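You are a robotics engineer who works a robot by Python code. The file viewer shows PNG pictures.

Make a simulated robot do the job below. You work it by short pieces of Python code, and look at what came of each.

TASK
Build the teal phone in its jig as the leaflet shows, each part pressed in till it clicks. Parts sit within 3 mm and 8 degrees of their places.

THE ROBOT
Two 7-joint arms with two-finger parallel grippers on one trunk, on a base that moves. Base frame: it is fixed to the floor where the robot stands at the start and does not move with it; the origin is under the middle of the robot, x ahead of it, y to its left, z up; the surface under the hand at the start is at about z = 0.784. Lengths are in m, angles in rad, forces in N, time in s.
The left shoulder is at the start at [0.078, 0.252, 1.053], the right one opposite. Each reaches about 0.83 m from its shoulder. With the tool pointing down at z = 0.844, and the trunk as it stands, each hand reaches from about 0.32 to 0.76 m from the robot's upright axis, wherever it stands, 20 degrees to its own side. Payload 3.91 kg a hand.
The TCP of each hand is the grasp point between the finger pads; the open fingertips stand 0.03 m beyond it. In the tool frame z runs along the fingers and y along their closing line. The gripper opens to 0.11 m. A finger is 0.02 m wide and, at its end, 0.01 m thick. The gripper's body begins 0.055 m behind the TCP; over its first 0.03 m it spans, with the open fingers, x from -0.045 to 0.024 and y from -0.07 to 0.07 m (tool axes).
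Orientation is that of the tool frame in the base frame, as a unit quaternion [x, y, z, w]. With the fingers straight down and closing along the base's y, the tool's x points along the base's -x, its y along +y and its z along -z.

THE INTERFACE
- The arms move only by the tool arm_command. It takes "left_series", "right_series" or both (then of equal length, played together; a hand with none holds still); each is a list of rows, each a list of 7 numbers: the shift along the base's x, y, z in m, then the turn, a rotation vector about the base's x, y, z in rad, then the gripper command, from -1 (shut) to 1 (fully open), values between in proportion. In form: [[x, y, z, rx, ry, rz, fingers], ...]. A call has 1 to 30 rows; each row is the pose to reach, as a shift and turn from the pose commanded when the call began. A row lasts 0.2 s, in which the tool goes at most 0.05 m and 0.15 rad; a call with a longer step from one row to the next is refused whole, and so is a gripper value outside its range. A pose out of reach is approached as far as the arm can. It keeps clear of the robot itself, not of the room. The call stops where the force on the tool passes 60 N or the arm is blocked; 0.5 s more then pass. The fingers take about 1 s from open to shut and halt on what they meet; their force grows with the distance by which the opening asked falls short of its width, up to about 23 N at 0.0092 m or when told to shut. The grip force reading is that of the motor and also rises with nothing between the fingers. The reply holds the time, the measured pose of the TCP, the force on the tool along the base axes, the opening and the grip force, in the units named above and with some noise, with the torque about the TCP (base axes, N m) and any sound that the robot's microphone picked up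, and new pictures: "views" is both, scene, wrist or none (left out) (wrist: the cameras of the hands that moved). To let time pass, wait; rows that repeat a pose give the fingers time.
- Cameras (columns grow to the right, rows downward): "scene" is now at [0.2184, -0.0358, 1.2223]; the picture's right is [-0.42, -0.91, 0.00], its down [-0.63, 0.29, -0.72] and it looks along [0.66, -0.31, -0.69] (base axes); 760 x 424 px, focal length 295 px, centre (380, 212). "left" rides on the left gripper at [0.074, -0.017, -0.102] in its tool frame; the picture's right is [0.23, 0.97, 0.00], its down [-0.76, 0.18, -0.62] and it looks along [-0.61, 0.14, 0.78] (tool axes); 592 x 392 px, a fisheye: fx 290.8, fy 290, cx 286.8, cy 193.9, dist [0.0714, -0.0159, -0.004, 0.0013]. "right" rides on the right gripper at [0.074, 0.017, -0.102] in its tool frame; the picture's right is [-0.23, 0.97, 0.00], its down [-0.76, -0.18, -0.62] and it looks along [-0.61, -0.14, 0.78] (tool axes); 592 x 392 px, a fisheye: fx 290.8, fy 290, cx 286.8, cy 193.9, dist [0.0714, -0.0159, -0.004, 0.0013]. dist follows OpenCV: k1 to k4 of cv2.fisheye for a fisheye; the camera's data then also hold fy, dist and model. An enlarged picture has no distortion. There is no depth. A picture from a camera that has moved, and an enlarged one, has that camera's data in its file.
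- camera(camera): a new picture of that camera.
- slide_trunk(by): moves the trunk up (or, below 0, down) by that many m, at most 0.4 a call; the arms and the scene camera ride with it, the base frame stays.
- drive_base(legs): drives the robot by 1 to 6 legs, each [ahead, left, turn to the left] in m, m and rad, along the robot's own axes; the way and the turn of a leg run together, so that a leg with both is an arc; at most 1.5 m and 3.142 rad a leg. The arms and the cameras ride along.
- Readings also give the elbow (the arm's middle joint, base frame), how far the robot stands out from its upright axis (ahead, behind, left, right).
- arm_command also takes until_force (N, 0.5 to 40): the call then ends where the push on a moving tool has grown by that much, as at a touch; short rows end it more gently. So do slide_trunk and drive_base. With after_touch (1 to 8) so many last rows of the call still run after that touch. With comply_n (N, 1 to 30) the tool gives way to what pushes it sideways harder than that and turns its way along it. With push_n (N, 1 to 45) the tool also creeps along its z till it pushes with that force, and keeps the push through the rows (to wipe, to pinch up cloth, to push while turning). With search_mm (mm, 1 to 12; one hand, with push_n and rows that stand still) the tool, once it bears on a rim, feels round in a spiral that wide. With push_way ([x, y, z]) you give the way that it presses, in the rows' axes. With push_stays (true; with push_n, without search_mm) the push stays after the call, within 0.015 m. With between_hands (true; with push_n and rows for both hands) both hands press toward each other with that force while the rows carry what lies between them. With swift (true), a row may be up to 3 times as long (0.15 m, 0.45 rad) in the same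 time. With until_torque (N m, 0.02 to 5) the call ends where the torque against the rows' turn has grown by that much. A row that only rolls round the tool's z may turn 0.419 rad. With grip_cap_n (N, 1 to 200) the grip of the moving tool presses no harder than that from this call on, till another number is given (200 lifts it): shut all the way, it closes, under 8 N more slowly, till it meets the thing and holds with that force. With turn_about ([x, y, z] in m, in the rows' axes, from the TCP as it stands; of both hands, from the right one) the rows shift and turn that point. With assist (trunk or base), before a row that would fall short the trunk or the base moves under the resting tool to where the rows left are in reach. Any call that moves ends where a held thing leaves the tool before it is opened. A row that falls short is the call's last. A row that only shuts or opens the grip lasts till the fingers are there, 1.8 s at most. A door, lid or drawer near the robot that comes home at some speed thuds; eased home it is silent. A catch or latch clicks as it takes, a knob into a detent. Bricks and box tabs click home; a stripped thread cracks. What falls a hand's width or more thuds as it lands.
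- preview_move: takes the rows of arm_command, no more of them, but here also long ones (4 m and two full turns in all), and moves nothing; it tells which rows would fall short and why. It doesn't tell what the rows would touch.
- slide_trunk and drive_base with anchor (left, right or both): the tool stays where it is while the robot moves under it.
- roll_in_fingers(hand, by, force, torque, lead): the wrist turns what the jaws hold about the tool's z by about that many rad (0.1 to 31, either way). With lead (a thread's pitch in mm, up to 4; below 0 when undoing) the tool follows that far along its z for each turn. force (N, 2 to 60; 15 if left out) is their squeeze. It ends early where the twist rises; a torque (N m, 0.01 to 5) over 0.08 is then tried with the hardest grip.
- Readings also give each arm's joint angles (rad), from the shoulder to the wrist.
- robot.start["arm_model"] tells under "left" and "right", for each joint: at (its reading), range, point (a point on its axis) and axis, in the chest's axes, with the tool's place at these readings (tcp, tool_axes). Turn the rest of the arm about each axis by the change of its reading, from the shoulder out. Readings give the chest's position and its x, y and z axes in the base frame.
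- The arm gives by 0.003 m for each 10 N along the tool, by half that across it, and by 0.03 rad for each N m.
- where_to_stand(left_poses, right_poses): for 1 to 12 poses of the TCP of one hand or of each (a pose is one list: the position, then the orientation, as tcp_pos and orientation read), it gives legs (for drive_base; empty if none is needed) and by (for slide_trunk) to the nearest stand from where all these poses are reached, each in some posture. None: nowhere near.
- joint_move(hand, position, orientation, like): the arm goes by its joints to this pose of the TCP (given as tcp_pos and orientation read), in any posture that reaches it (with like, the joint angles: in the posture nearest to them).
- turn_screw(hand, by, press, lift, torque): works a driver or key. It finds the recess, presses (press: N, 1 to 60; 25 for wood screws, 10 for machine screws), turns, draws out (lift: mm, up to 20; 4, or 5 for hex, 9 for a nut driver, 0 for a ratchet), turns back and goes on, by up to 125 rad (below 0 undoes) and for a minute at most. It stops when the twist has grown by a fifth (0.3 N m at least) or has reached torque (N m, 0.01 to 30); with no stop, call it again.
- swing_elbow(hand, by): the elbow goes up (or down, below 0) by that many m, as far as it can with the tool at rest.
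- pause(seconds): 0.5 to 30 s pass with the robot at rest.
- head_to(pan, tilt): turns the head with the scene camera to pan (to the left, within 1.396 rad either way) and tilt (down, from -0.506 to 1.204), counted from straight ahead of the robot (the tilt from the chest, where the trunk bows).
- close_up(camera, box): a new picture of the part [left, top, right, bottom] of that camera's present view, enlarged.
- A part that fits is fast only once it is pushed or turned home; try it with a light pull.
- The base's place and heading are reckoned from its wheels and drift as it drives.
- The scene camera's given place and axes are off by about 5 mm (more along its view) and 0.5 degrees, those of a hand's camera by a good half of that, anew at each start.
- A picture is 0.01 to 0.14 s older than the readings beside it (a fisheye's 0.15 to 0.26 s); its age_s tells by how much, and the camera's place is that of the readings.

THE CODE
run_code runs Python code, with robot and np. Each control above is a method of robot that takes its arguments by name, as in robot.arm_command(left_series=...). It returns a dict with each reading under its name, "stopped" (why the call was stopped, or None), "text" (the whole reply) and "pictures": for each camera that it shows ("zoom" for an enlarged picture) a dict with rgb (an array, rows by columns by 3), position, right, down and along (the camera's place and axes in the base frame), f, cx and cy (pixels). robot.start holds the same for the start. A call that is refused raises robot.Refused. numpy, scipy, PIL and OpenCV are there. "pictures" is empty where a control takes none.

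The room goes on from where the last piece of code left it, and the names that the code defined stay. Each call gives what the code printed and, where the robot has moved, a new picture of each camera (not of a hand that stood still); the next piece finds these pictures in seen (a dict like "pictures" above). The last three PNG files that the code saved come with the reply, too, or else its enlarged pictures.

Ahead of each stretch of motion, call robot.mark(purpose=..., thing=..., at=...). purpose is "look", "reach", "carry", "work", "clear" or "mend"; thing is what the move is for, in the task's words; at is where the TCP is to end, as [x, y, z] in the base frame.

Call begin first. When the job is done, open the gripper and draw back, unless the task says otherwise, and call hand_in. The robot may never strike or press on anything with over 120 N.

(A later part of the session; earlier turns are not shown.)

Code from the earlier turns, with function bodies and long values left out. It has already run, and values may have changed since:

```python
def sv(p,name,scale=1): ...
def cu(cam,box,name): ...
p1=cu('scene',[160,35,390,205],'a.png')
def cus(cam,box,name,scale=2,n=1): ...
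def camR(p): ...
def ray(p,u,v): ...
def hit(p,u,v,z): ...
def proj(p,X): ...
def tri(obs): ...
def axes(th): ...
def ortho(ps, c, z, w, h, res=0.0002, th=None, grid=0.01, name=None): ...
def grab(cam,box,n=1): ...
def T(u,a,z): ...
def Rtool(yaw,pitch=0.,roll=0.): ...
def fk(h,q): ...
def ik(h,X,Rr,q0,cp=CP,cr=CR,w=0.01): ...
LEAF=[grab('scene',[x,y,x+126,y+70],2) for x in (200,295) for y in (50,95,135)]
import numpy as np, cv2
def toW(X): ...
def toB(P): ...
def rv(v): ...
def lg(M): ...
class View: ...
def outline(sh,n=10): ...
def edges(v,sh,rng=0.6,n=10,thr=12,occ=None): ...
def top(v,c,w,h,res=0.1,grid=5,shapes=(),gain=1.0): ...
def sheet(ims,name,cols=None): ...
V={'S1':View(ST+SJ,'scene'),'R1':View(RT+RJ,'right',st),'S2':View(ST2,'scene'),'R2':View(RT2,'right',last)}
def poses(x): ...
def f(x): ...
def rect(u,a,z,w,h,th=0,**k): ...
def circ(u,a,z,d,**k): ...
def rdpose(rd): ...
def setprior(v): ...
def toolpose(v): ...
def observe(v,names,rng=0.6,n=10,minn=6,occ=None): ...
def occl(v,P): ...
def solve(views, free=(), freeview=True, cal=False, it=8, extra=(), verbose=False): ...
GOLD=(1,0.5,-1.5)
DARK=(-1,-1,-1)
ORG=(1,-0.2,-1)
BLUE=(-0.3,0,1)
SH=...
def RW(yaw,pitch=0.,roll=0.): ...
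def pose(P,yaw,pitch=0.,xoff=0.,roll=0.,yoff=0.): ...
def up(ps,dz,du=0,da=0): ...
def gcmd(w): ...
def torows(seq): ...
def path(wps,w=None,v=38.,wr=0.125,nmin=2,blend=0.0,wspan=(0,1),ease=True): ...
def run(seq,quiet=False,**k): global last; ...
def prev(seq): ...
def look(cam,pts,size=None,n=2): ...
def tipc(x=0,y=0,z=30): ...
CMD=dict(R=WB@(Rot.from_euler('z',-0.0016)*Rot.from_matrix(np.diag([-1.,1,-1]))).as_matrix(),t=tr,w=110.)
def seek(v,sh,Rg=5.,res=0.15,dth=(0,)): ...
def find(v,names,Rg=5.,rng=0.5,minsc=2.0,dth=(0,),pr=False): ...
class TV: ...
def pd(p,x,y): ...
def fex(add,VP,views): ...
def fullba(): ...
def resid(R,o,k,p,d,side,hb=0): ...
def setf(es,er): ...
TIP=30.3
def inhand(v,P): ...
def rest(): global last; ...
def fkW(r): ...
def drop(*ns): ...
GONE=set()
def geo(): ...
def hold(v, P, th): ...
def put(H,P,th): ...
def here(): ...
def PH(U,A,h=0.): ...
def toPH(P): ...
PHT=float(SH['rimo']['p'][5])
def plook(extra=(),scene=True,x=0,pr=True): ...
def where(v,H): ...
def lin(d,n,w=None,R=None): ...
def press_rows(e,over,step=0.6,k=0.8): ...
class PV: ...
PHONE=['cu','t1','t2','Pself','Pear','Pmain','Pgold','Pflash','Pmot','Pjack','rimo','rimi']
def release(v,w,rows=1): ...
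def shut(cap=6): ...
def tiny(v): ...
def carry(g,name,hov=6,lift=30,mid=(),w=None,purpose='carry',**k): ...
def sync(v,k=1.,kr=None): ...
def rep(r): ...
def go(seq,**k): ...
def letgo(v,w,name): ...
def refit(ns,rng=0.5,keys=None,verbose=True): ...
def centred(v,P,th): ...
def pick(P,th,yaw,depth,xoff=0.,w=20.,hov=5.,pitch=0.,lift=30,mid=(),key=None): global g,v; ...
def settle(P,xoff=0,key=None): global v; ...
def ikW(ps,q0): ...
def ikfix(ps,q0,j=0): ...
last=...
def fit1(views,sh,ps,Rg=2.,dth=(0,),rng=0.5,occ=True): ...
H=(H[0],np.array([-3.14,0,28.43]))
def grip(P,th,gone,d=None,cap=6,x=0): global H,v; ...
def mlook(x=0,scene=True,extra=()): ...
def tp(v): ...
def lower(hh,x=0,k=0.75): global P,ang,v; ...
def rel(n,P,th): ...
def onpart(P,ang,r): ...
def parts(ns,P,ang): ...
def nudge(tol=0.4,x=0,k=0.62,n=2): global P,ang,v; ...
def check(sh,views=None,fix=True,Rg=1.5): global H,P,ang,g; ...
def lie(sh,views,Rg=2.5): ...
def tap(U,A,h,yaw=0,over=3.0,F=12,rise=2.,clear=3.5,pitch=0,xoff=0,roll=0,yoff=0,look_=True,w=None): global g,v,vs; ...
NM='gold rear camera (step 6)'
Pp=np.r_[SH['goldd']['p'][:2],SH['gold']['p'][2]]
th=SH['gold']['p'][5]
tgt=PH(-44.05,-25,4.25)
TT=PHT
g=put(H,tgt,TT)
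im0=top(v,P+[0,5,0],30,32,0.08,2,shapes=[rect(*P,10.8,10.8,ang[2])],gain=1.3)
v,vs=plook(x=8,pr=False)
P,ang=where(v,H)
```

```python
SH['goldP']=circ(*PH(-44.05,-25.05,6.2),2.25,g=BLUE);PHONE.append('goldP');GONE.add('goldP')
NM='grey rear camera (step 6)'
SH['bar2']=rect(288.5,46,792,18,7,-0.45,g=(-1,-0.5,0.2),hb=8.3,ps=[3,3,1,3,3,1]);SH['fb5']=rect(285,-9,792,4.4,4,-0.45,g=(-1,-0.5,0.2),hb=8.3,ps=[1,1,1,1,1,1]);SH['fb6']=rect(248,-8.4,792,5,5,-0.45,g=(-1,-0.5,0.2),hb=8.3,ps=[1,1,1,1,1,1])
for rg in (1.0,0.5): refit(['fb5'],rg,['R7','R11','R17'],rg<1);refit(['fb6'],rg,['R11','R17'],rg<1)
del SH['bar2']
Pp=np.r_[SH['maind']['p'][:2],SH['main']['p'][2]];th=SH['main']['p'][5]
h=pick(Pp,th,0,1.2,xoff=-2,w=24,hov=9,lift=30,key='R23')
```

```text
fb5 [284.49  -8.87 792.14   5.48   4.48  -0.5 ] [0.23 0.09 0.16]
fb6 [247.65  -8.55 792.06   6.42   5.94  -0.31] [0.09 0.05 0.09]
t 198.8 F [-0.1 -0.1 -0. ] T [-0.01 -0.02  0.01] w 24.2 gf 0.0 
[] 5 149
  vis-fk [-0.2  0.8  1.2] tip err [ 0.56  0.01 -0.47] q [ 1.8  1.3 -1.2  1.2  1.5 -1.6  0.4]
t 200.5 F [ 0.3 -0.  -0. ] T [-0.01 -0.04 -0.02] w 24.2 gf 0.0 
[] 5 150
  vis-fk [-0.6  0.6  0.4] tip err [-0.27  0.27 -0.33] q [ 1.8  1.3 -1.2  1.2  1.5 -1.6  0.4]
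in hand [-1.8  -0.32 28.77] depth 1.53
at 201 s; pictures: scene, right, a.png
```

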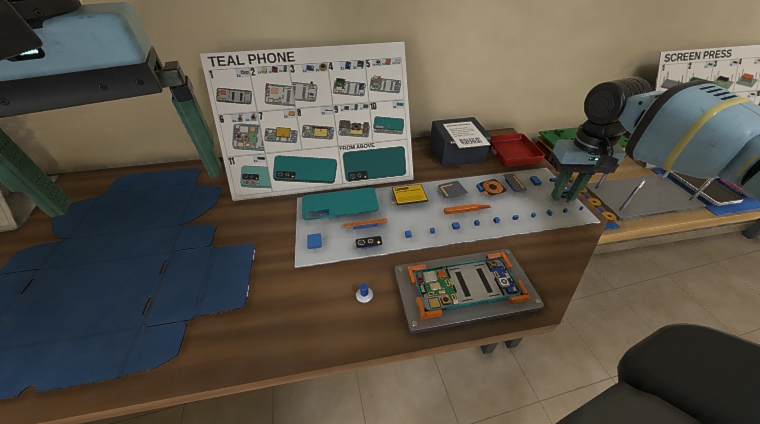

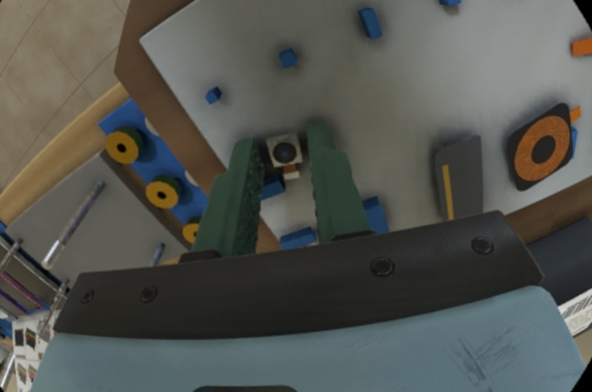

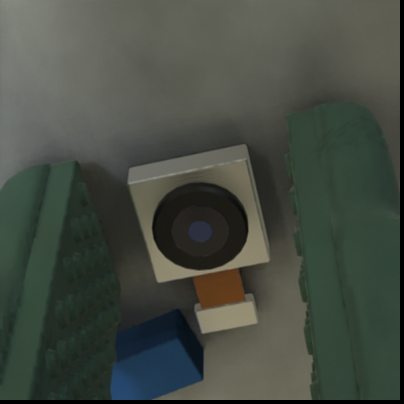

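```python
grip(Pp,th,['maind'],x=-2)
tgt=PH(-62.05,-25,4.25);TT=PHT;g=put(H,tgt,TT);carry(g,NM,9,35)
v,vs=plook(x=-2);P,ang=where(v,H);print(P-tgt,ang)
o=check(circ(*(P+[0,0,1.86]),3.03,g=BLUE))
for n in ['goldP','spkP']:
    o=fit1([v,vs],SH[n],[.3,.3,2,.02,.02,1],1.5);print(n,toPH(o['p']).round(2),o['sd'][2],o['stat'])
im0=top(v,P+[6,5,0],42,32,0.09,2,shapes=[rect(*P,14.8,14.8,ang[2])],gain=1.3)
drop('Pmain','mc1P');lower(6.4+(TIP-H[1][2])-4.25,-2);sheet([im0],'a.png')
```

```text
t 202.2 F [ 0.1 -0.2  0.4] T [ 0.    0.02 -0.02] w 14.8 gf 5.1 
[] 4 119
  vis-fk [0.1 0.5 0.3] tip err [-0.5   0.31 -0.35] q [ 1.8  1.3 -1.2  1.2  1.5 -1.5  0.4]
H [-1.81 -0.   28.75]
t 206.4 F [ 0.5 -0.  -0.4] T [0.   0.03 0.01] w 14.8 gf 4.8 
[('rimo', 32, 0.14), ('ob-1-1', 7, 0.27), ('ob1-1', 19, 0.13), ('ob11', 7, 0.11), ('mc1P', 8, 0.12), ('spkP', 40, 0.15)] 15 392
  vis-fk [-0.6  0.7  0.8] tip err [-0.36  0.43  0.1 ] q [ 1.8  0.9 -1.3  2.3  1.4 -1.7  1.6]
[-0.3428  0.4313  9.097 ] [ 0.0642  0.1123 -0.8306]
slip [ 0.05 -0.09  0.  ] [(60, 0.03)]
goldP [-44.05 -25.05   6.2 ] 1.9999960000592936 []
spkP [ 61.49 -10.93   4.73] 0.09779906090365116 [(60, 0.02), (60, 0.07)]
t 208.1 F [-0.   0.1 -0.2] T [0.03 0.01 0.01] w 14.8 gf 4.6 
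off [ 0.03 -0.44  3.54] [0.05 0.13 0.1 ]
at 208 s; pictures: scene, right, a.png
```

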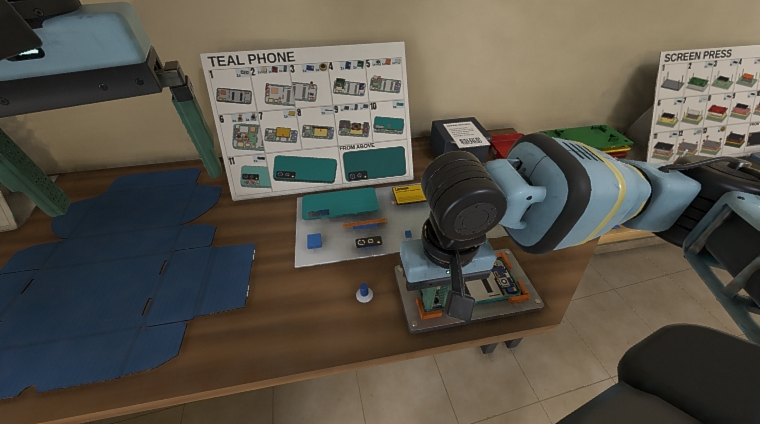

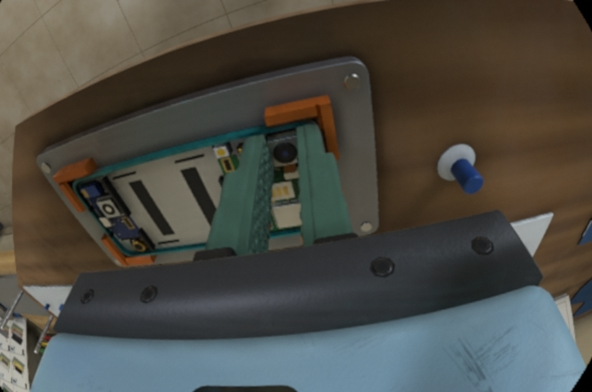

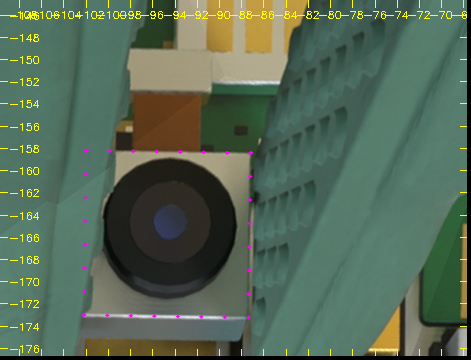

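```python
SH['spkP']['p']=o['p']
go([(CMD['R'],CMD['t'],21.)]);v,vs=plook(scene=False,pr=False);tiny(v)
SH['mainP']=circ(*(tgt+[0,0,1.86]),3.03,g=BLUE);GONE.add('mainP');PHONE.append('mainP')
if lie(SH['mainP'],[v],2): sync(v,0.5,0.3);tap(-47,-24,6.0,rise=3,clear=3.6,over=3.8)
```

```text
t 209.2 F [-0.3  0.3 -0.1] T [-0.    0.01  0.04] w 20.7 gf 0.2 
lies [ 0.15 -0.12  0.  ] [(60, 0.02)]
t 212.6 F [ 1.3 -0.6  7.8] T [-0.05  0.06  0.  ] w 20.6 gf 0.1  heard: snap
t 213.1 F [0.8 0.1 7.9] T [-0.06  0.11  0.05] w 20.2 gf 0.1 
tip [-47.37 -23.65   6.16]
at 213 s; pictures: scene, right, a.png
```

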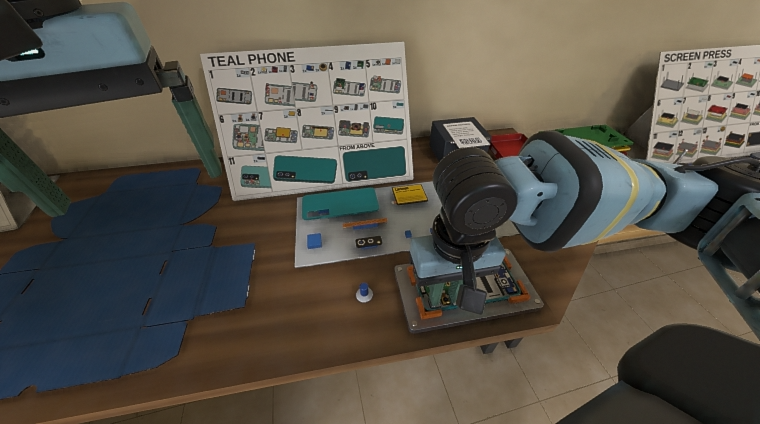

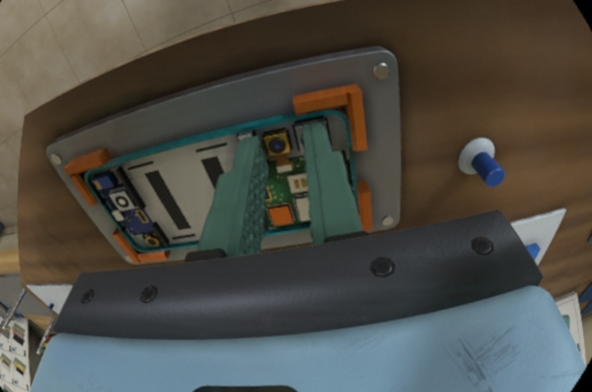

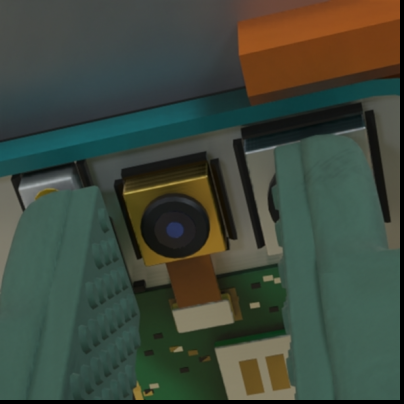

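```python
vb=v;o=fit1([v],SH['goldP'],[3,3,1e-3,.02,.02,1],1.5);print('gold',toPH(o['p']).round(2),o['stat']);SH['goldP']['p']=o['p'];GONE.discard('goldP')
def triW(obs):
    A=np.zeros((3,3));b=np.zeros(3)
    for w,d in obs:
        d=w.R@d;d/=np.linalg.norm(d);M=np.eye(3)-np.outer(d,d);A+=M;b+=M@w.o
    return np.linalg.solve(A,b)
vl1=View([p1],'scene');vl1.R,vl1.o=V['S1'].R,V['S1'].o
vl2=View(LEAF,'scene');vl2.R,vl2.o=V['S2'].R,V['S2'].o
sift=cv2.SIFT_create();k1,d1=sift.detectAndCompute(cv2.resize(np.asarray(p1['rgb'],np.uint8),None,fx=2,fy=2),None);X=[]
for p in LEAF:
    k2,d2=sift.detectAndCompute(np.clip(p['rgb'],0,255).astype(np.uint8),None)
    for m,n_ in cv2.BFMatcher().knnMatch(d2,d1,k=2):
        if m.distance<0.6*n_.distance: X.append(triW([(vl1,pd(p1,*((np.array(k1[m.trainIdx].pt)+.5)/2))),(vl2,pd(p,*(np.array(k2[m.queryIdx].pt)+.5)))]))
X=np.array(X);X=X[(X[:,1]>140)&(X[:,1]<350)]
for z0 in range(790,1050,40):
    k=(X[:,2]>z0)&(X[:,2]<z0+40)
    if k.any(): print(z0,k.sum(),np.median(X[k],0).round(0))
SH['batb']=rect(*(SH['bat']['p'][:3]-[0,0,0.1]),69.8,57.8,SH['bat']['p'][5],g=DARK,hb=4.4,ps=[1,1,.1,1,1,1],rng={'L':(-12,27)})
for rg in(1.0,0.4): refit(['bat','batb'],rg,None,rg<1)
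c=SH['batb']['p'][:3]
sheet([top(V[k],c+[-38,-20,-1.3],24,24,0.07,5,shapes=[SH['batb']],gain=1.3) for k in('R19','R12','S2')],'a.png')
```

```text
gold [-44.   -25.05   6.2 ] [(60, 0.01)]
790 21 [-336.  183.  809.]
830 63 [-193.  211.  860.]
870 117 [-275.  230.  893.]
910 61 [-286.  254.  935.]
950 190 [-249.  272.  966.]
990 118 [-282.  298. 1011.]
1030 23 [-358.  312. 1034.]
bat [-65.36  98.76 796.64  66.15  54.15  -0.43] [0.02 0.04 0.03]
batb [-65.3   98.73 796.68  69.01  56.49  -0.42] [0.03 0.05 0.04]
at 213 s; pictures: a.png
```

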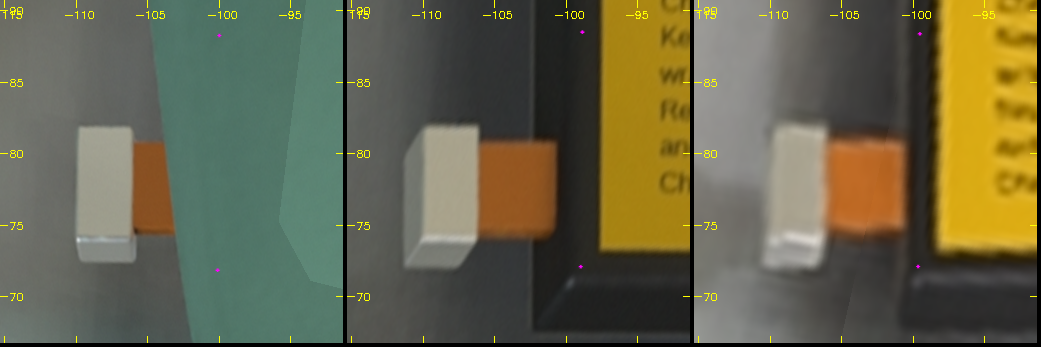

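```python
GONE.add('batb');NM='battery (step 7)';Pp=SH['bat']['p'][:3]-[0,0,0.1];th=SH['bat']['p'][5]
h=pick(Pp,th,0,1.9,w=82,hov=6,lift=30,key='R24')
```

```text
t 216.4 F [0.1 0.1 0. ] T [0.02 0.01 0.  ] w 81.4 gf 0.0 
[('fb2', 19, 0.21)] 6 107
  vis-fk [-0.9  1.   0.6] tip err [-0.34 -0.47  0.11] q [ 1.9  0.6 -1.3  1.1  1.3 -1.7  0.7]
t 218.0 F [-0.2 -0.  -0. ] T [-0.    0.04 -0.01] w 81.4 gf 0.0 
[('fb2', 20, 0.25)] 6 105
  vis-fk [-1.1  1.   1.3] tip err [-0.05  0.08 -0.02] q [ 1.9  0.6 -1.3  1.1  1.3 -1.6  0.7]
in hand [ 0.08 -0.05 28.38] depth 1.92
at 218 s; pictures: scene, right, a.png
```

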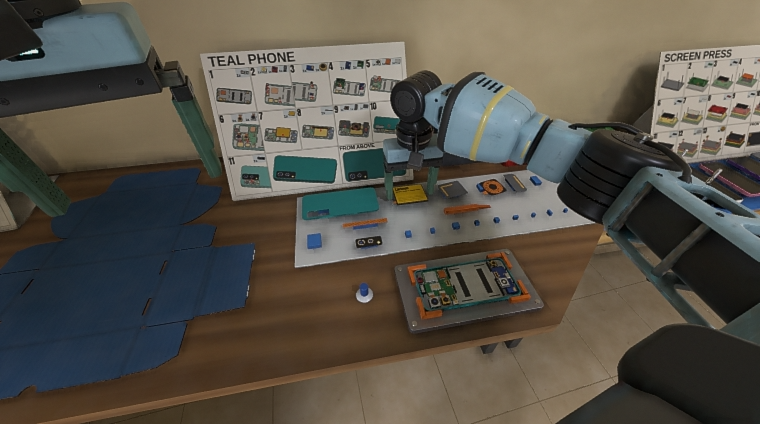

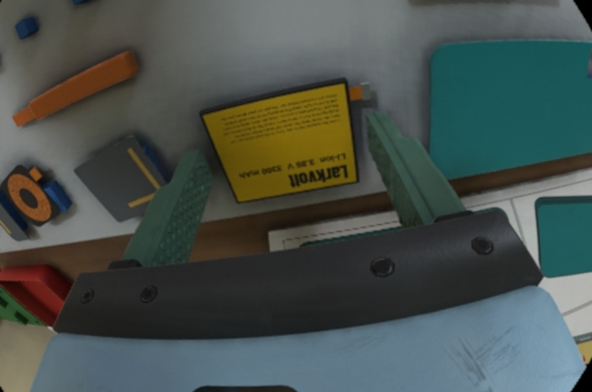

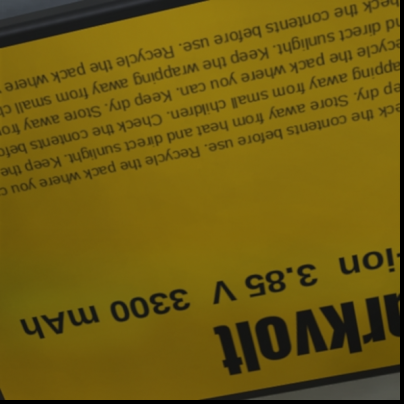

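```python
def corners(c,w,h): return [np.asarray(c[:3])+[sx*w/2,sy*h/2,0] for sx in(-1,1) for sy in(-1,1)]
v,vs=mlook(extra=corners(Pp,44,34)+[[-150,80,796],[-150,125,796],[-190,75,796],[-190,130,796],[20,80,793],[50,85,793],[45,115,793],[130,90,793]]);V['R25']=v;print(inhand(v,Pp))
for n in ['mainP']:
    o=fit1([vs],SH[n],[3,3,1e-3,.02,.02,1],1.5);print(n,toPH(o['p']).round(2),o['stat']);SH[n]['p']=o['p'];GONE.discard(n)
_ml=mlook;EXTRA=corners(Pp,44,34)
def mlook(x=0,scene=True,extra=()): return _ml(x,scene,list(extra)+list(EXTRA))
grip(Pp,th,[],cap=8);drop('bat')
tgt=PH(14,-0.05,4.4);TT=PHT;g=put(H,tgt,TT);carry(g,NM,8,32);drop('t1','t2','mc3P')
v,vs=plook(extra=corners(tgt+[0,0,8],44,34));P,ang=where(v,H);print(P-tgt,ang)
o=check(rect(*(P+[0,0,0.1]),66.15,54.15,ang[2],g=(1,1,-0.3)))
sheet([top(v,P+[-6,0,0],100,80,0.2,10,shapes=[rect(*P,70,58,ang[2])],gain=1.3)],'a.png')
```

```text
[('fb2', 20, 0.28)] 6 135
  vis-fk [-1.   1.1  1.2] tip err [ 0.08  0.15 -0.17] q [ 1.9  0.6 -1.3  1.1  1.3 -1.6  0.7]
[ 0.1586  0.0767 28.2332]
mainP [-62.06 -25.09   6.11] [(60, 0.02)]
t 219.7 F [-0.1 -0.   0. ] T [-0.03  0.01  0.05] w 69.7 gf 6.7 
[('fb2', 20, 0.2)] 6 144
  vis-fk [-1.1  1.   1.6] tip err [-0.02  0.11  0.22] q [ 1.9  0.6 -1.3  1.1  1.3 -1.6  0.7]
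H [ 0.11 -0.   28.62]
t 222.8 F [-0.2  0.  -0.3] T [0.01 0.   0.01] w 69.7 gf 6.6 
[('ob-1-1', 19, 0.29), ('ob-11', 9, 0.32), ('oa11', 6, 0.23)] 13 372
  vis-fk [-0.2  0.9  0.2] tip err [ 0.74  0.67 -0.35] q [ 1.8  1.1 -1.2  2.2  1.5 -1.7  1.3]
[0.736  0.6684 7.6517] [ 0.0006 -0.2062 -0.3679]
slip [ 0.07  0.05 -0.08] [(60, 0.01)]
at 223 s; pictures: scene, right, a.png
```

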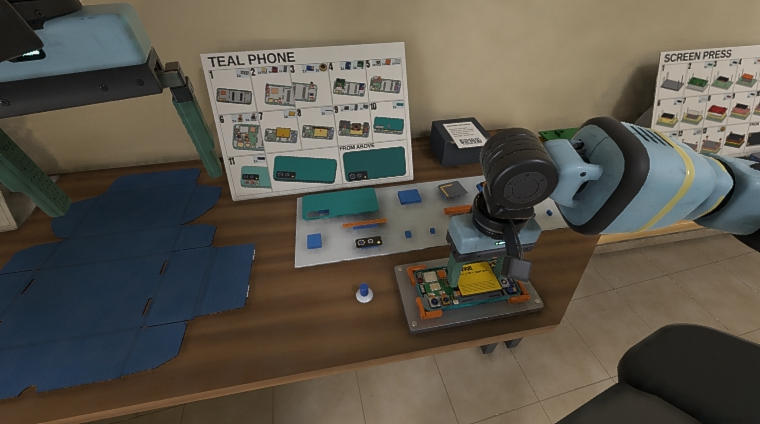

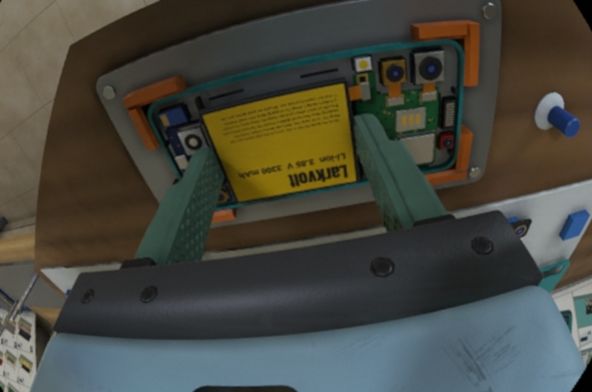

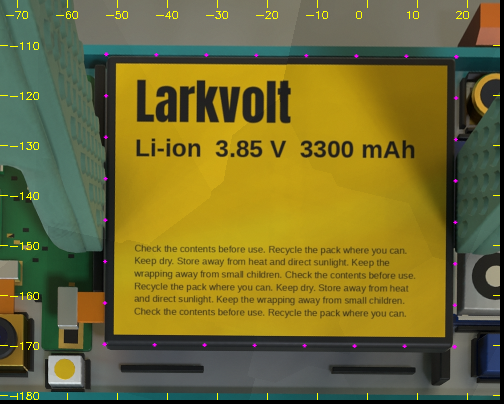

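```python
def lower(hh,x=0,k=0.75,via=None,F=None,extra=()):
    global v,P,ang
    sync(v,k,0.5);seq=path(([up(g,via)] if via else [])+[up(g,hh)],v=2.5,blend=0.2)
    go(seq,**({'until_force':F} if F else {}));v,_=plook(x=x,scene=False,pr=False,extra=extra);P,ang=where(v,H);print('off',(P-tgt).round(2),(ang-[0,0,TT]).round(2))
tgt=PH(14.1,-0.05,4.4);g=put(H,tgt,TT)
lower(2.3,via=5.5,F=6);tiny(v)
if nudge(0.5):
    go([(CMD['R'],CMD['t'],75.)]);v,vs=plook(scene=False,pr=False,extra=corners(tgt,44,34));tiny(v)
    SH['batP']=rect(*(tgt+[0,0,0.1]),66.15,54.15,TT,g=(1,1,-0.3));GONE.add('batP');PHONE.append('batP')
    if lie(SH['batP'],[v],1.5): sync(v,0.5,0.3);tap(12,0,4.5,rise=4,clear=4.2,over=4.5,F=16,w=30)
```

```text
t 224.5 F [-0.4 -0.2  1.5] T [0.02 0.03 0.  ] w 69.7 gf 6.6 
off [-0.41  0.42  4.34] [ 0.1   0.37 -0.22]
t 225.6 F [-0.2  0.2 -0.3] T [-0.01  0.02 -0.02] w 74.7 gf 0.0 
lies [-0.09  0.28 -0.34] [(60, 0.01)]
t 229.6 F [ 1.3 -1.5 13.4] T [-0.18 -0.04 -0.03] w 29.3 gf 0.4  heard: snap
t 230.2 F [ 0.2 -0.5 12.2] T [-0.1  -0.09 -0.02] w 29.3 gf 1.2 
tip [11.65 -0.34  4.52]
at 230 s; pictures: scene, right, a.png
```

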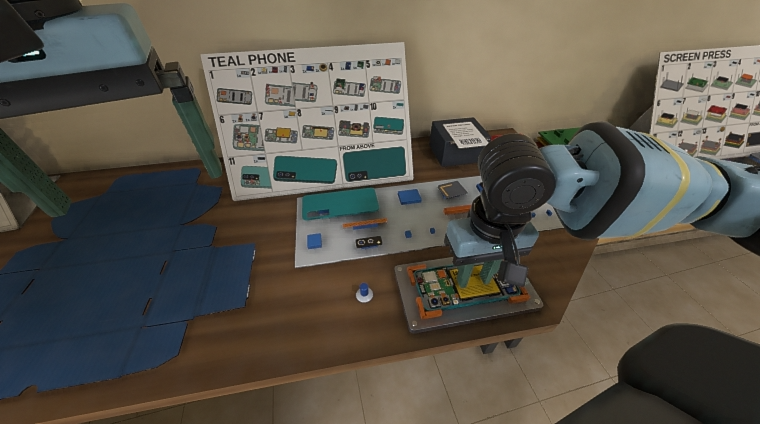

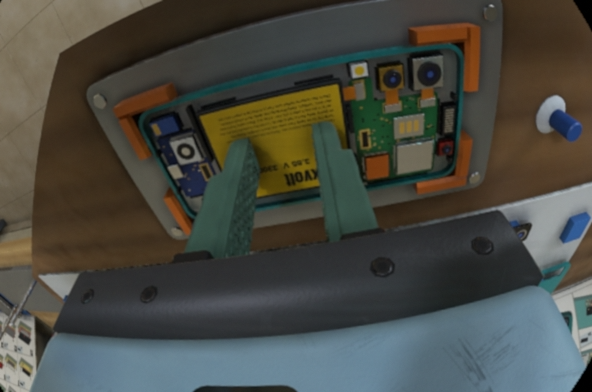

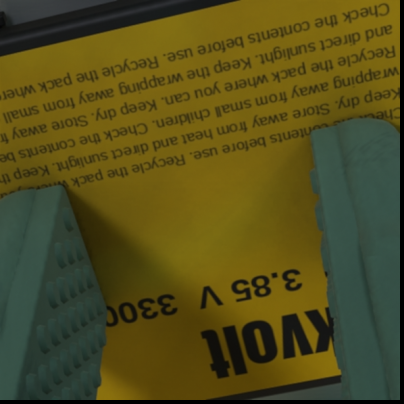

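```python
v.t+=look('right',corners(tgt,44,34)).t
o=fit1([v],SH['batP'],[3,3,1e-3,.02,.02,1],1.5);print(toPH(o['p']).round(2),o['p'][5]-PHT,o['stat']);SH['batP']['p']=o['p'];GONE.discard('batP');SH['batP']['n']=20
NM='flat cable (step 8)';Pp=SH['flex']['p'][:3].copy();th=SH['flex']['p'][5];print(SH['flex']['p'])
EXTRA=[Pp+[43,0,0],Pp+[-43,0,0]]
g=pose(Pp-[0,0,1.6],th);carry(g,NM,6,30,w=102,purpose='reach')
v,_=mlook(scene=False);V['R26']=v
sheet([top(w,Pp+[s*43,0,0],20,20,0.07,5,shapes=[SH['flex']],gain=1.3) for w,s in [(v,-1),(v,1),(V['R16'],-1),(V['R19'],1)]],'a.png')
```

```text
[13.95 -0.02  4.5 ] -0.24007106805598122 [(37, 0.02)]
[-175.924    29.4054  795.9396   90.4886   10.4198   -0.4131]
t 233.3 F [0.1 0.1 0.1] T [ 0.03  0.01 -0.02] w 102.2 gf 0.2 
[('fb4', 39, 0.13)] 8 254
  vis-fk [-0.   0.7  0.3] tip err [-0.55 -0.27 -0.  ] q [ 1.9  0.5 -1.3  1.3  1.3 -1.7  1.1]
at 233 s; pictures: scene, right, a.png
```

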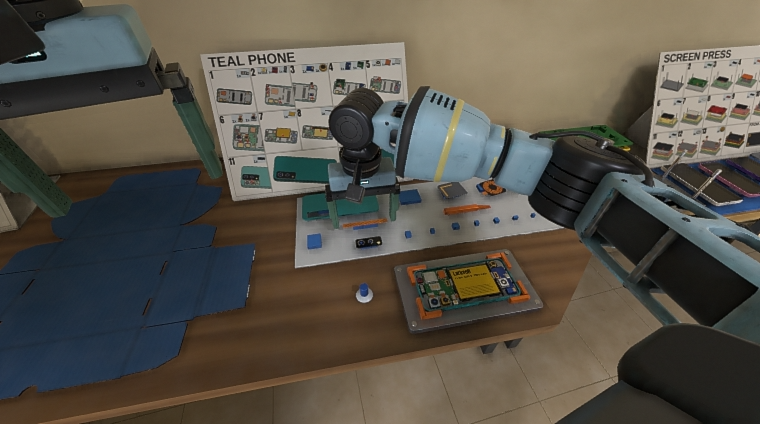

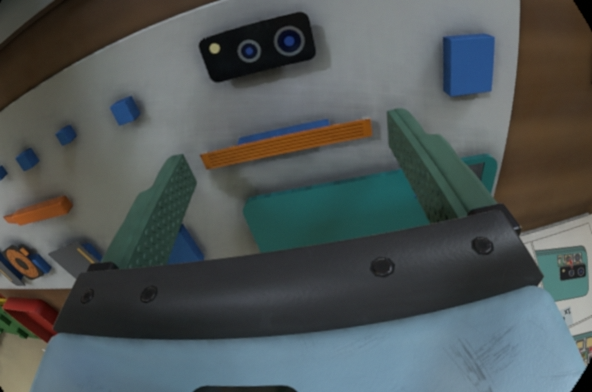

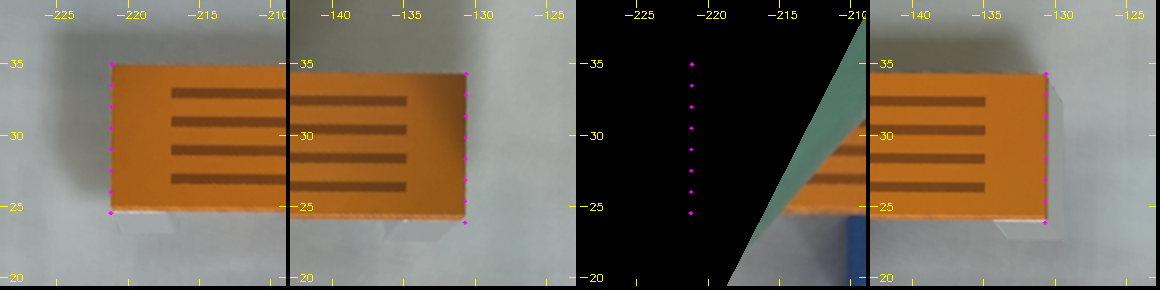

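```python
Pp[1]=29.65;g=pose(Pp-[0,0,1.6],th)
sync(v,0.7,0.5);go(path([g],v=4));v,_=mlook(scene=False);h=inhand(v,Pp);print(h)
grip(Pp,th,['flex'],None if 1.1<TIP-h[2]<2.4 else [0,0,0.6*(TIP-h[2]-1.6)],cap=5)
tgt=PH(14.26,5.98,5.0);TT=PHT+0.1;g=put(H,tgt,TT);carry(g,NM,7,32);drop('mc4P','subcP')
EX=[tgt+[43,0,5],tgt+[-43,0,5]]+corners(PH(14,0,4.5),44,34)
v,vs=plook(extra=EX,scene=False);P,ang=where(v,H);print(P-tgt,ang)
o=check(rect(*P,90.5,10,ang[2],g=(0,-1,-0.3),hb=0.5,s='TB'),fix=False,Rg=1)
sheet([top(v,P,106,30,0.13,10,shapes=[rect(*P,90.5,10,ang[2])],gain=1.3)],'a.png')
```

```text
t 234.7 F [ 0.1 -0.1 -0.1] T [-0.01 -0.   -0.02] w 102.2 gf 0.1 
[] 7 237
  vis-fk [-0.2  0.8  0.7] tip err [-0.16  0.47 -0.29] q [ 1.9  0.5 -1.3  1.3  1.3 -1.7  1.1]
[ 0.4676 -0.1671 28.4071]
t 236.4 F [ 0.  -0.3  0.2] T [0.02 0.01 0.02] w 90.3 gf 6.6 
[] 6 197
  vis-fk [-0.2  0.8  0.9] tip err [-0.14  0.49 -0.07] q [ 1.9  0.5 -1.3  1.3  1.3 -1.7  1.1]
H [ 0.49 -0.   28.63]
t 239.5 F [-0.2 -0.2 -0. ] T [-0.01 -0.01 -0.02] w 90.3 gf 6.3 
[('ob-1-1', 19, 0.27), ('ob-11', 9, 0.35), ('ob1-1', 19, 0.15), ('oa11', 9, 0.18)] 14 479
  vis-fk [-0.2  1.   1.1] tip err [ 0.41 -0.42 -0.35] q [ 1.8  1.1 -1.2  2.2  1.4 -1.7  1.3]
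[ 0.4109 -0.4255  6.6505] [ 0.0573  0.0197 -0.2956]
slip [ 0.    0.43 -0.18] [(18, 0.02)]
at 239 s; pictures: scene, right, a.png
```

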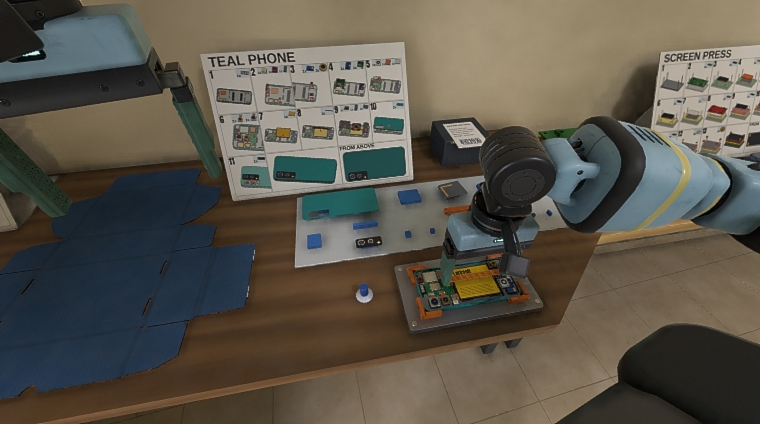

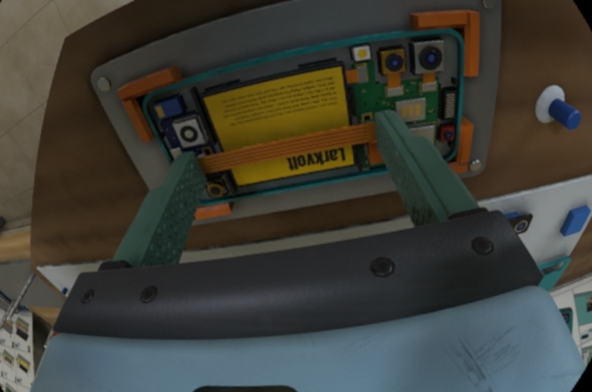

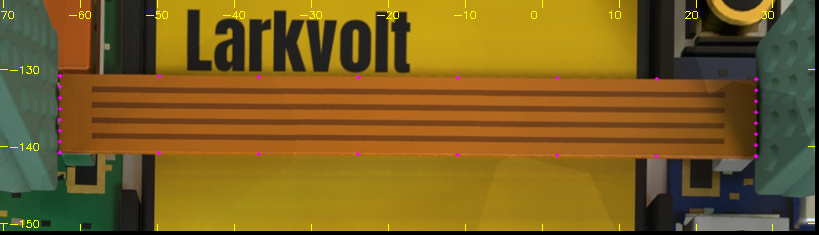

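```python
lower(1.7,extra=EX);tiny(v)
if nudge(0.55):
    go([(CMD['R'],CMD['t'],96.)]);v,vs=plook(scene=False,pr=False,extra=EX)
    SH['flexP']=rect(*tgt,90.5,10,TT,g=(0,-1,0),hb=0.5,s='TB',rng={'T':(5,30),'B':(-30,30)});GONE.add('flexP');PHONE.append('flexP')
    im0=top(v,tgt+[0,0,1],106,30,0.13,10,shapes=[rect(*(tgt+[0,0,1]),90.5,10,TT)],gain=1.3)
    if lie(SH['flexP'],[v],1.0): sync(v,0.5,0.3);tap(14.26,6.3,5.0,rise=3.5,clear=3.8,over=4.5,F=16,w=74)
    sheet([im0],'a.png')
```

```text
t 241.0 F [-0.4 -0.5 -0.2] T [-0.    0.01 -0.01] w 90.3 gf 6.7 
off [0.31 0.58 1.82] [0.05 0.08 0.07]
t 242.4 F [ 0.  -0.1 -0. ] T [0.03 0.03 0.01] w 90.3 gf 6.4 
off [ 0.11 -0.04  1.81]
t 243.2 F [-0.2  0.3 -0.1] T [ 0.01 -0.02  0.03] w 96.5 gf 0.0 
lies [ 0.    0.27 -0.39] [(23, 0.06)]
t 244.5 F [ 0.1 -0.3  0.1] T [0.01 0.01 0.03] w 81.3 gf 0.1 stopped in row 2 (right hand): the held thing left the tool; the commanded pose is now the measured one stopped in row 2 (right hand): the held thing left the tool; the commanded pose is now the measured one
t 245.2 F [0.5 0.4 0.6] T [-0.01 -0.    0.01] w 75.7 gf 0.0 
tip [14.79  6.5   6.44]
at 245 s; pictures: scene, right, a.png
```

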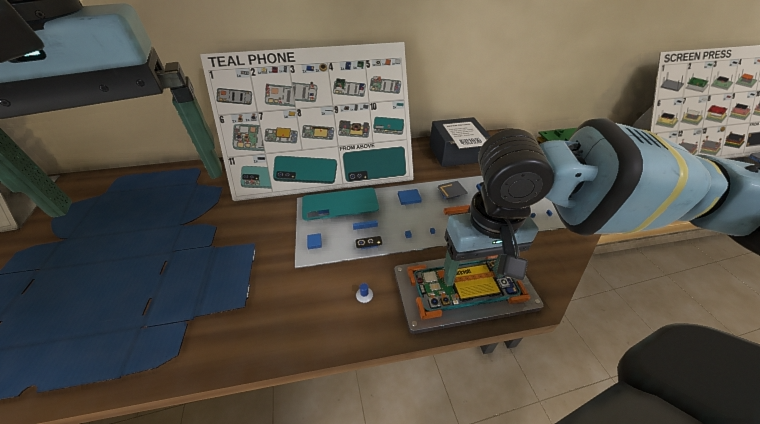

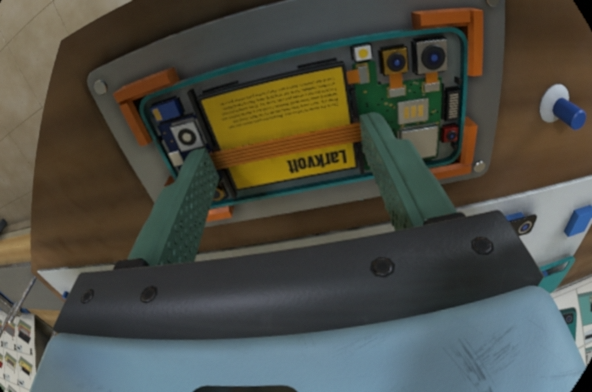

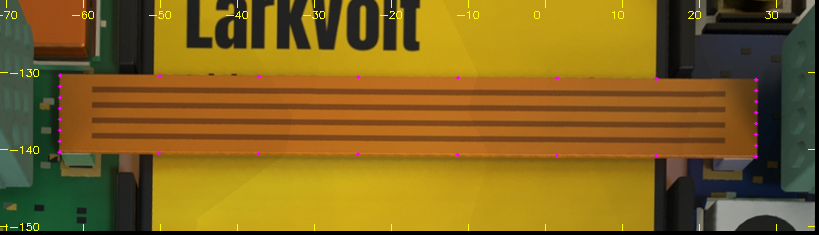

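```python
v,vs=plook(extra=EX,pr=False);ok=lie(SH['flexP'],[v],1.5)
sheet([top(w,tgt+[0,0,1],106,26,0.13,10,shapes=[rect(*(tgt+[0,0,1]),90.5,10,TT)],gain=1.3) for w in (v,vs)],'a.png',1)
```

```text
lies [-0.02 -1.42 -0.61] [(15, 0.0)]
at 245 s; pictures: a.png
```

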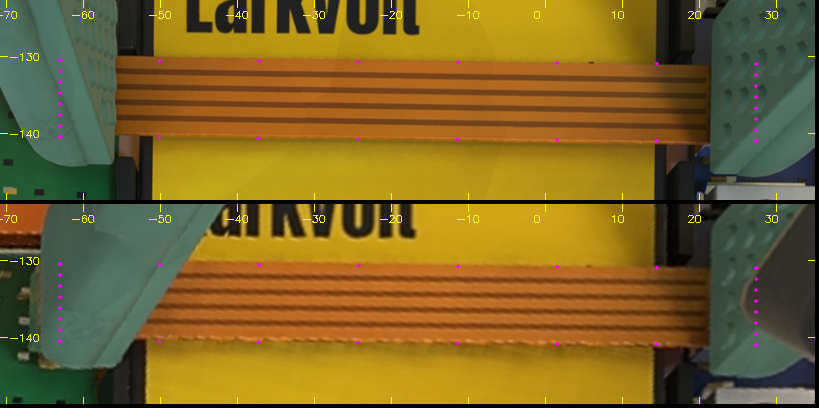

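```python
sync(v,1,0);CMD['w']=75.7
robot.mark(purpose='work',thing=NM,at=list(toB(g[1])))
go(lin([0,0,-6],9),until_force=16);v,vs=plook(extra=EX,pr=False);Rt,t=toolpose(v);print('tip',toPH(t+Rt@[0,0,TIP]).round(2))
sheet([top(w,tgt,106,26,0.13,10,shapes=[rect(*tgt,90.5,10,TT)],gain=1.3) for w in (v,)],'a.png',1)
```

```text
t 247.8 F [ 2.  -0.5 12.3] T [0.02 0.08 0.03] w 75.4 gf 0.1 
tip [14.53  6.49  5.12]
at 248 s; pictures: scene, a.png
```

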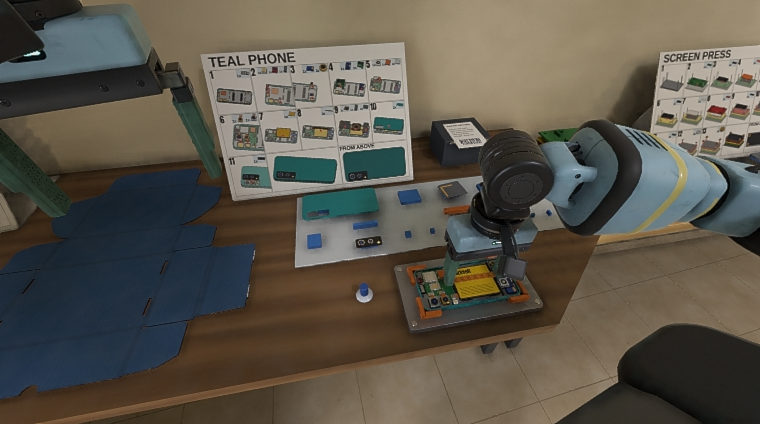

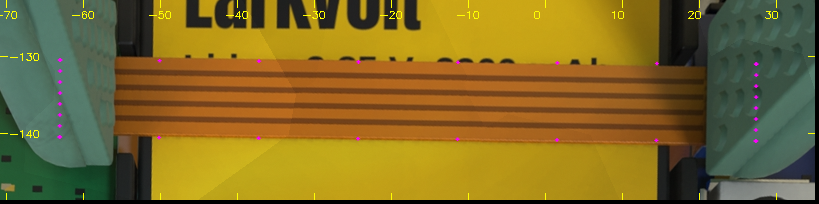

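```python
g=pose(PH(14.26,6,5.0),PHT)
run(path([up(g,4)],v=6));go([(CMD['R'],CMD['t'],40.)])
v,vs=plook(extra=EX,pr=False)
sheet([top(w,tgt+[0,0,1],106,26,0.11,10,shapes=[rect(*(tgt+[0,0,1]),90.5,10,TT)],gain=1.3) for w in (v,vs)],'a.png',1)
```

```text
t 248.9 F [0.2 0.6 0. ] T [ 0.   -0.01 -0.05] w 75.2 gf 0.3 
t 252.0 F [-0.2 -0.1  0.3] T [ 0.02 -0.01  0.  ] w 41.8 gf 0.1
at 252 s; pictures: scene, right, a.png
```

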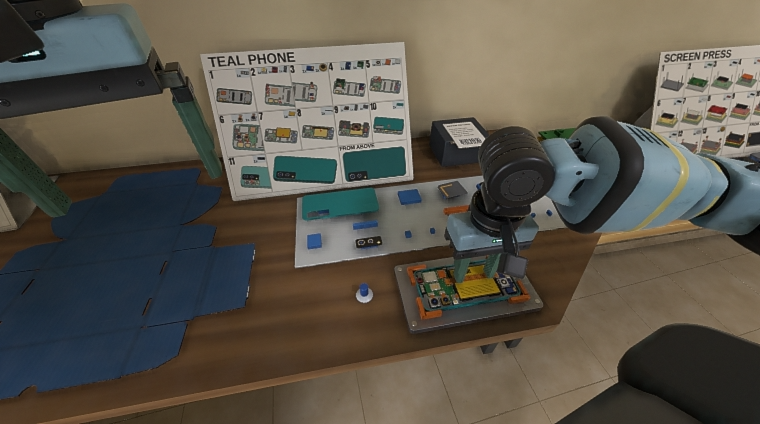

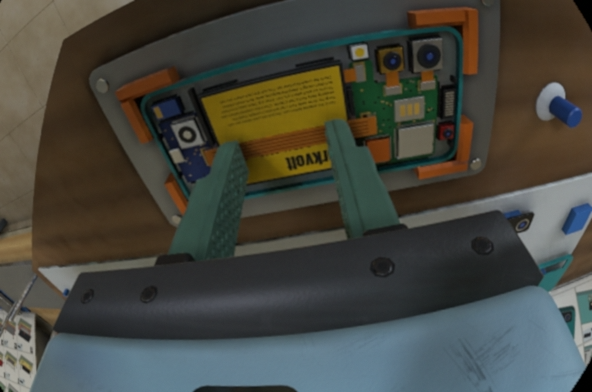

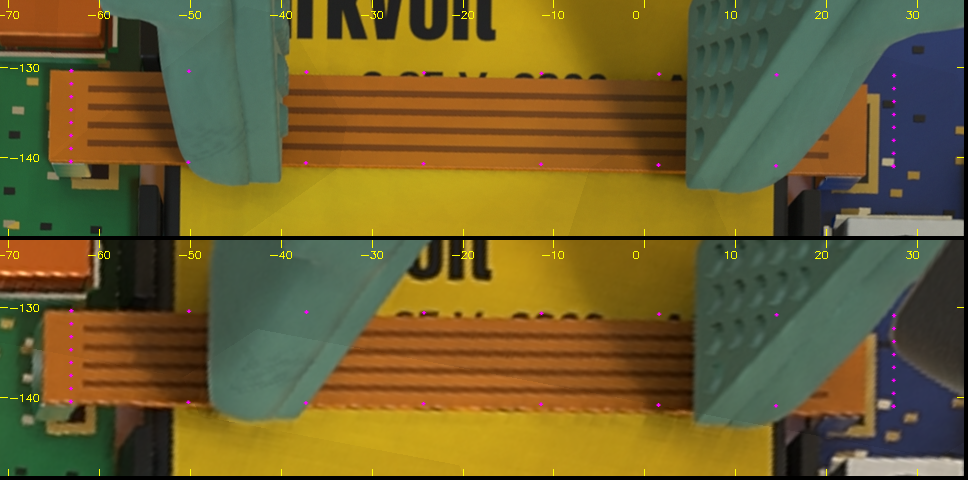

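```python
Pp=PH(11.62,6.05,5.0);th=TT-0.6
g=pose(PH(11.62,6.9,4.0),th)
robot.mark(purpose='mend',thing=NM,at=list(toB(g[1])))
sync(v,0.6,0.5);s_=path([up(g,4)],v=4,w=98);go(s_+[s_[-1]])
v,_=plook(extra=EX,scene=False,pr=False);print(inhand(v,Pp))
sync(v,0.6,0.5);go(path([up(g,-0.2)],v=2),until_force=4)
v,_=plook(extra=EX,scene=False,pr=False);h=inhand(v,Pp);print(h,TIP-h[2])
sheet([top(v,Pp,112,30,0.13,10,shapes=[rect(*Pp,90.5,10,th)],gain=1.3)],'a.png',1)
```

```text
t 253.4 F [ 0.2 -0.2 -0. ] T [-0.03  0.02  0.  ] w 98.0 gf 0.0 
[ 0.8772 -0.4743 33.1883]
t 255.1 F [ 1.2 -0.1  2.5] T [ 0.01 -0.01 -0.01] w 98.2 gf 0.0 
[ 0.747   0.3991 29.4245] 0.8754566755748812
at 255 s; pictures: scene, right, a.png
```

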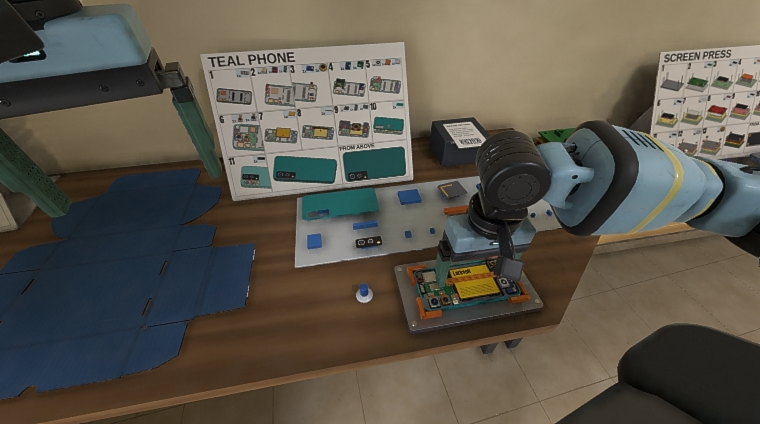

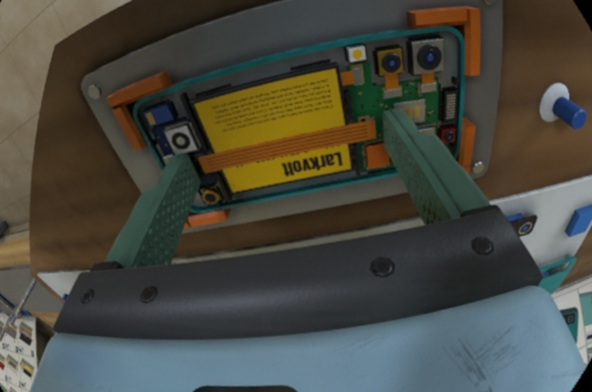

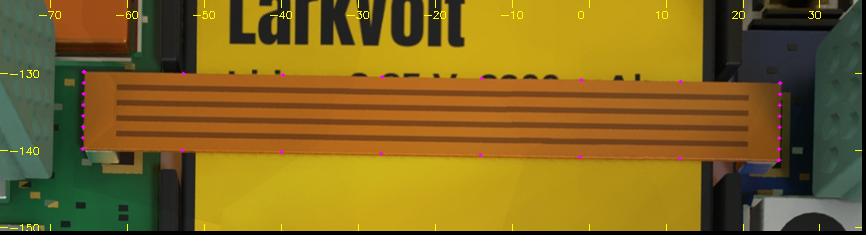

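```python
H=centred(v,Pp,th)
run([(CMD['R'],CMD['t']+[0,0,0.5],0.)],grip_cap_n=5)
g=put(H,tgt,TT);CMD['t']=CMD['t']+[0.2,-0.1,0]
go(path([up(here(),3.2),up(g,3),up(g,2)],v=2.5,blend=0.3))
v,_=plook(extra=EX,scene=False,pr=False);P,ang=where(v,H);print(P-tgt,ang-[0,0,TT])
sheet([top(v,P,112,30,0.13,10,shapes=[rect(*P,90.5,10,ang[2])],gain=1.3)],'a.png',1)
```

```text
t 256.1 F [0.  0.7 0.3] T [ 0.03 -0.01  0.01] w 90.4 gf 3.1 
t 257.9 F [0.  0.2 0. ] T [ 0.02 -0.01  0.02] w 90.4 gf 3.3 
[-0.245  -0.3621  1.947 ] [ 0.005   0.0666 -0.4111]
at 258 s; pictures: scene, right, a.png
```

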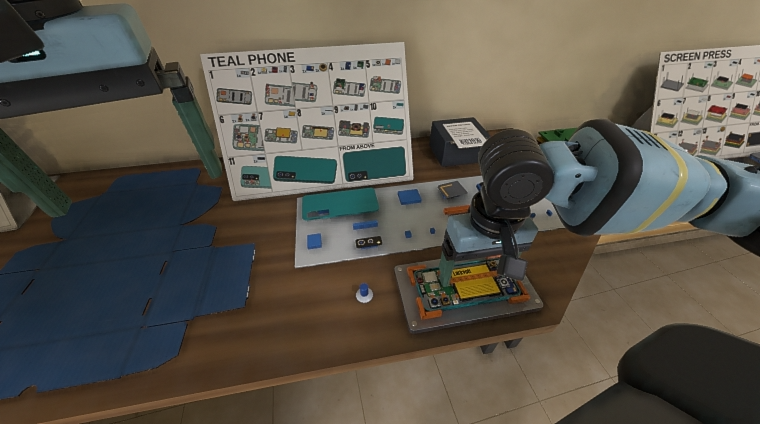

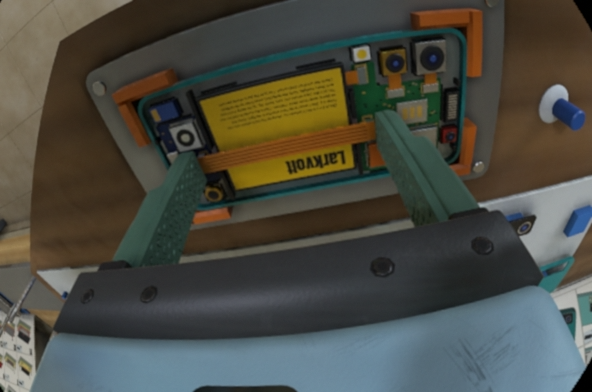

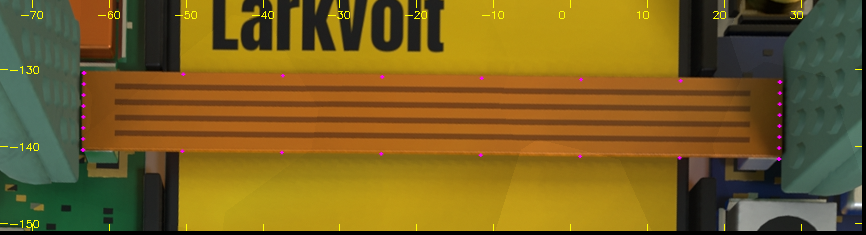

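```python
sync(v,0.6,0.6);s_=path([up(g,1.2)],v=2);go(s_+[s_[-1],(s_[-1][0],s_[-1][1],96.)])
v,vs=plook(scene=False,pr=False,extra=EX)
SH['flexP']=rect(*tgt,90.5,10,TT,g=ORG,hb=0.5,s='RL',rng={'R':(-4,4),'L':(-4,4)})
ok=lie(SH['flexP'],[v],1.5)
im0=top(v,tgt+[0,0,1],112,26,0.13,10,shapes=[rect(*(tgt+[0,0,1]),90.5,10,TT)],gain=1.3);sheet([im0],'a.png')
def tap2(U,A,h,w,yaw=0,over=4.,F=14,clear=4.5):
    global g,v
    g=pose(PH(U,A,h),PHT+yaw);robot.mark(purpose='work',thing=NM,at=list(toB(g[1])))
    a_=up(here(),g[1][2]+clear-CMD['t'][2]);s_=path([a_,up(g,clear)],v=6);e=s_[-1]
    run(s_+[e,(e[0],e[1],w)],quiet=True,grip_cap_n=200)
    if last['stopped'] or 'heard' in last['text']: rep(last)
    s_=lin([0,0,-(clear-2.2)],2);n=int((2.2+over)/0.7+0.5)
    go(s_+[(s_[-1][0],s_[-1][1]-[0,0,(2.2+over)*(i+1)/n],w) for i in range(n)],until_force=F)
    v,_=plook(scene=False,pr=False,extra=EX);Rt,t=toolpose(v);print('tip',toPH(t+Rt@[0,0,TIP]).round(2))
if ok:
    sync(v,0.5,0.3);tap2(14.26,6,5.0,40.)
    sheet([im0,top(v,tgt,112,26,0.13,10,shapes=[rect(*tgt,90.5,10,TT)],gain=1.3)],'a.png',1)
```

```text
t 259.5 F [-0.   0.4 -0.4] T [-0.   -0.02 -0.03] w 96.5 gf 0.2 
lies [ 0.01  0.   -0.98] [(29, 0.04)]
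t 263.5 F [ 0.2 -2.4 10.4] T [-0.11 -0.04  0.01] w 39.7 gf 0.0  heard: snap
t 264.0 F [ 0.8 -2.2 10.3] T [-0.09 -0.03  0.01] w 39.7 gf 0.1 
tip [14.21  5.62  5.11]
at 264 s; pictures: scene, right, a.png
```

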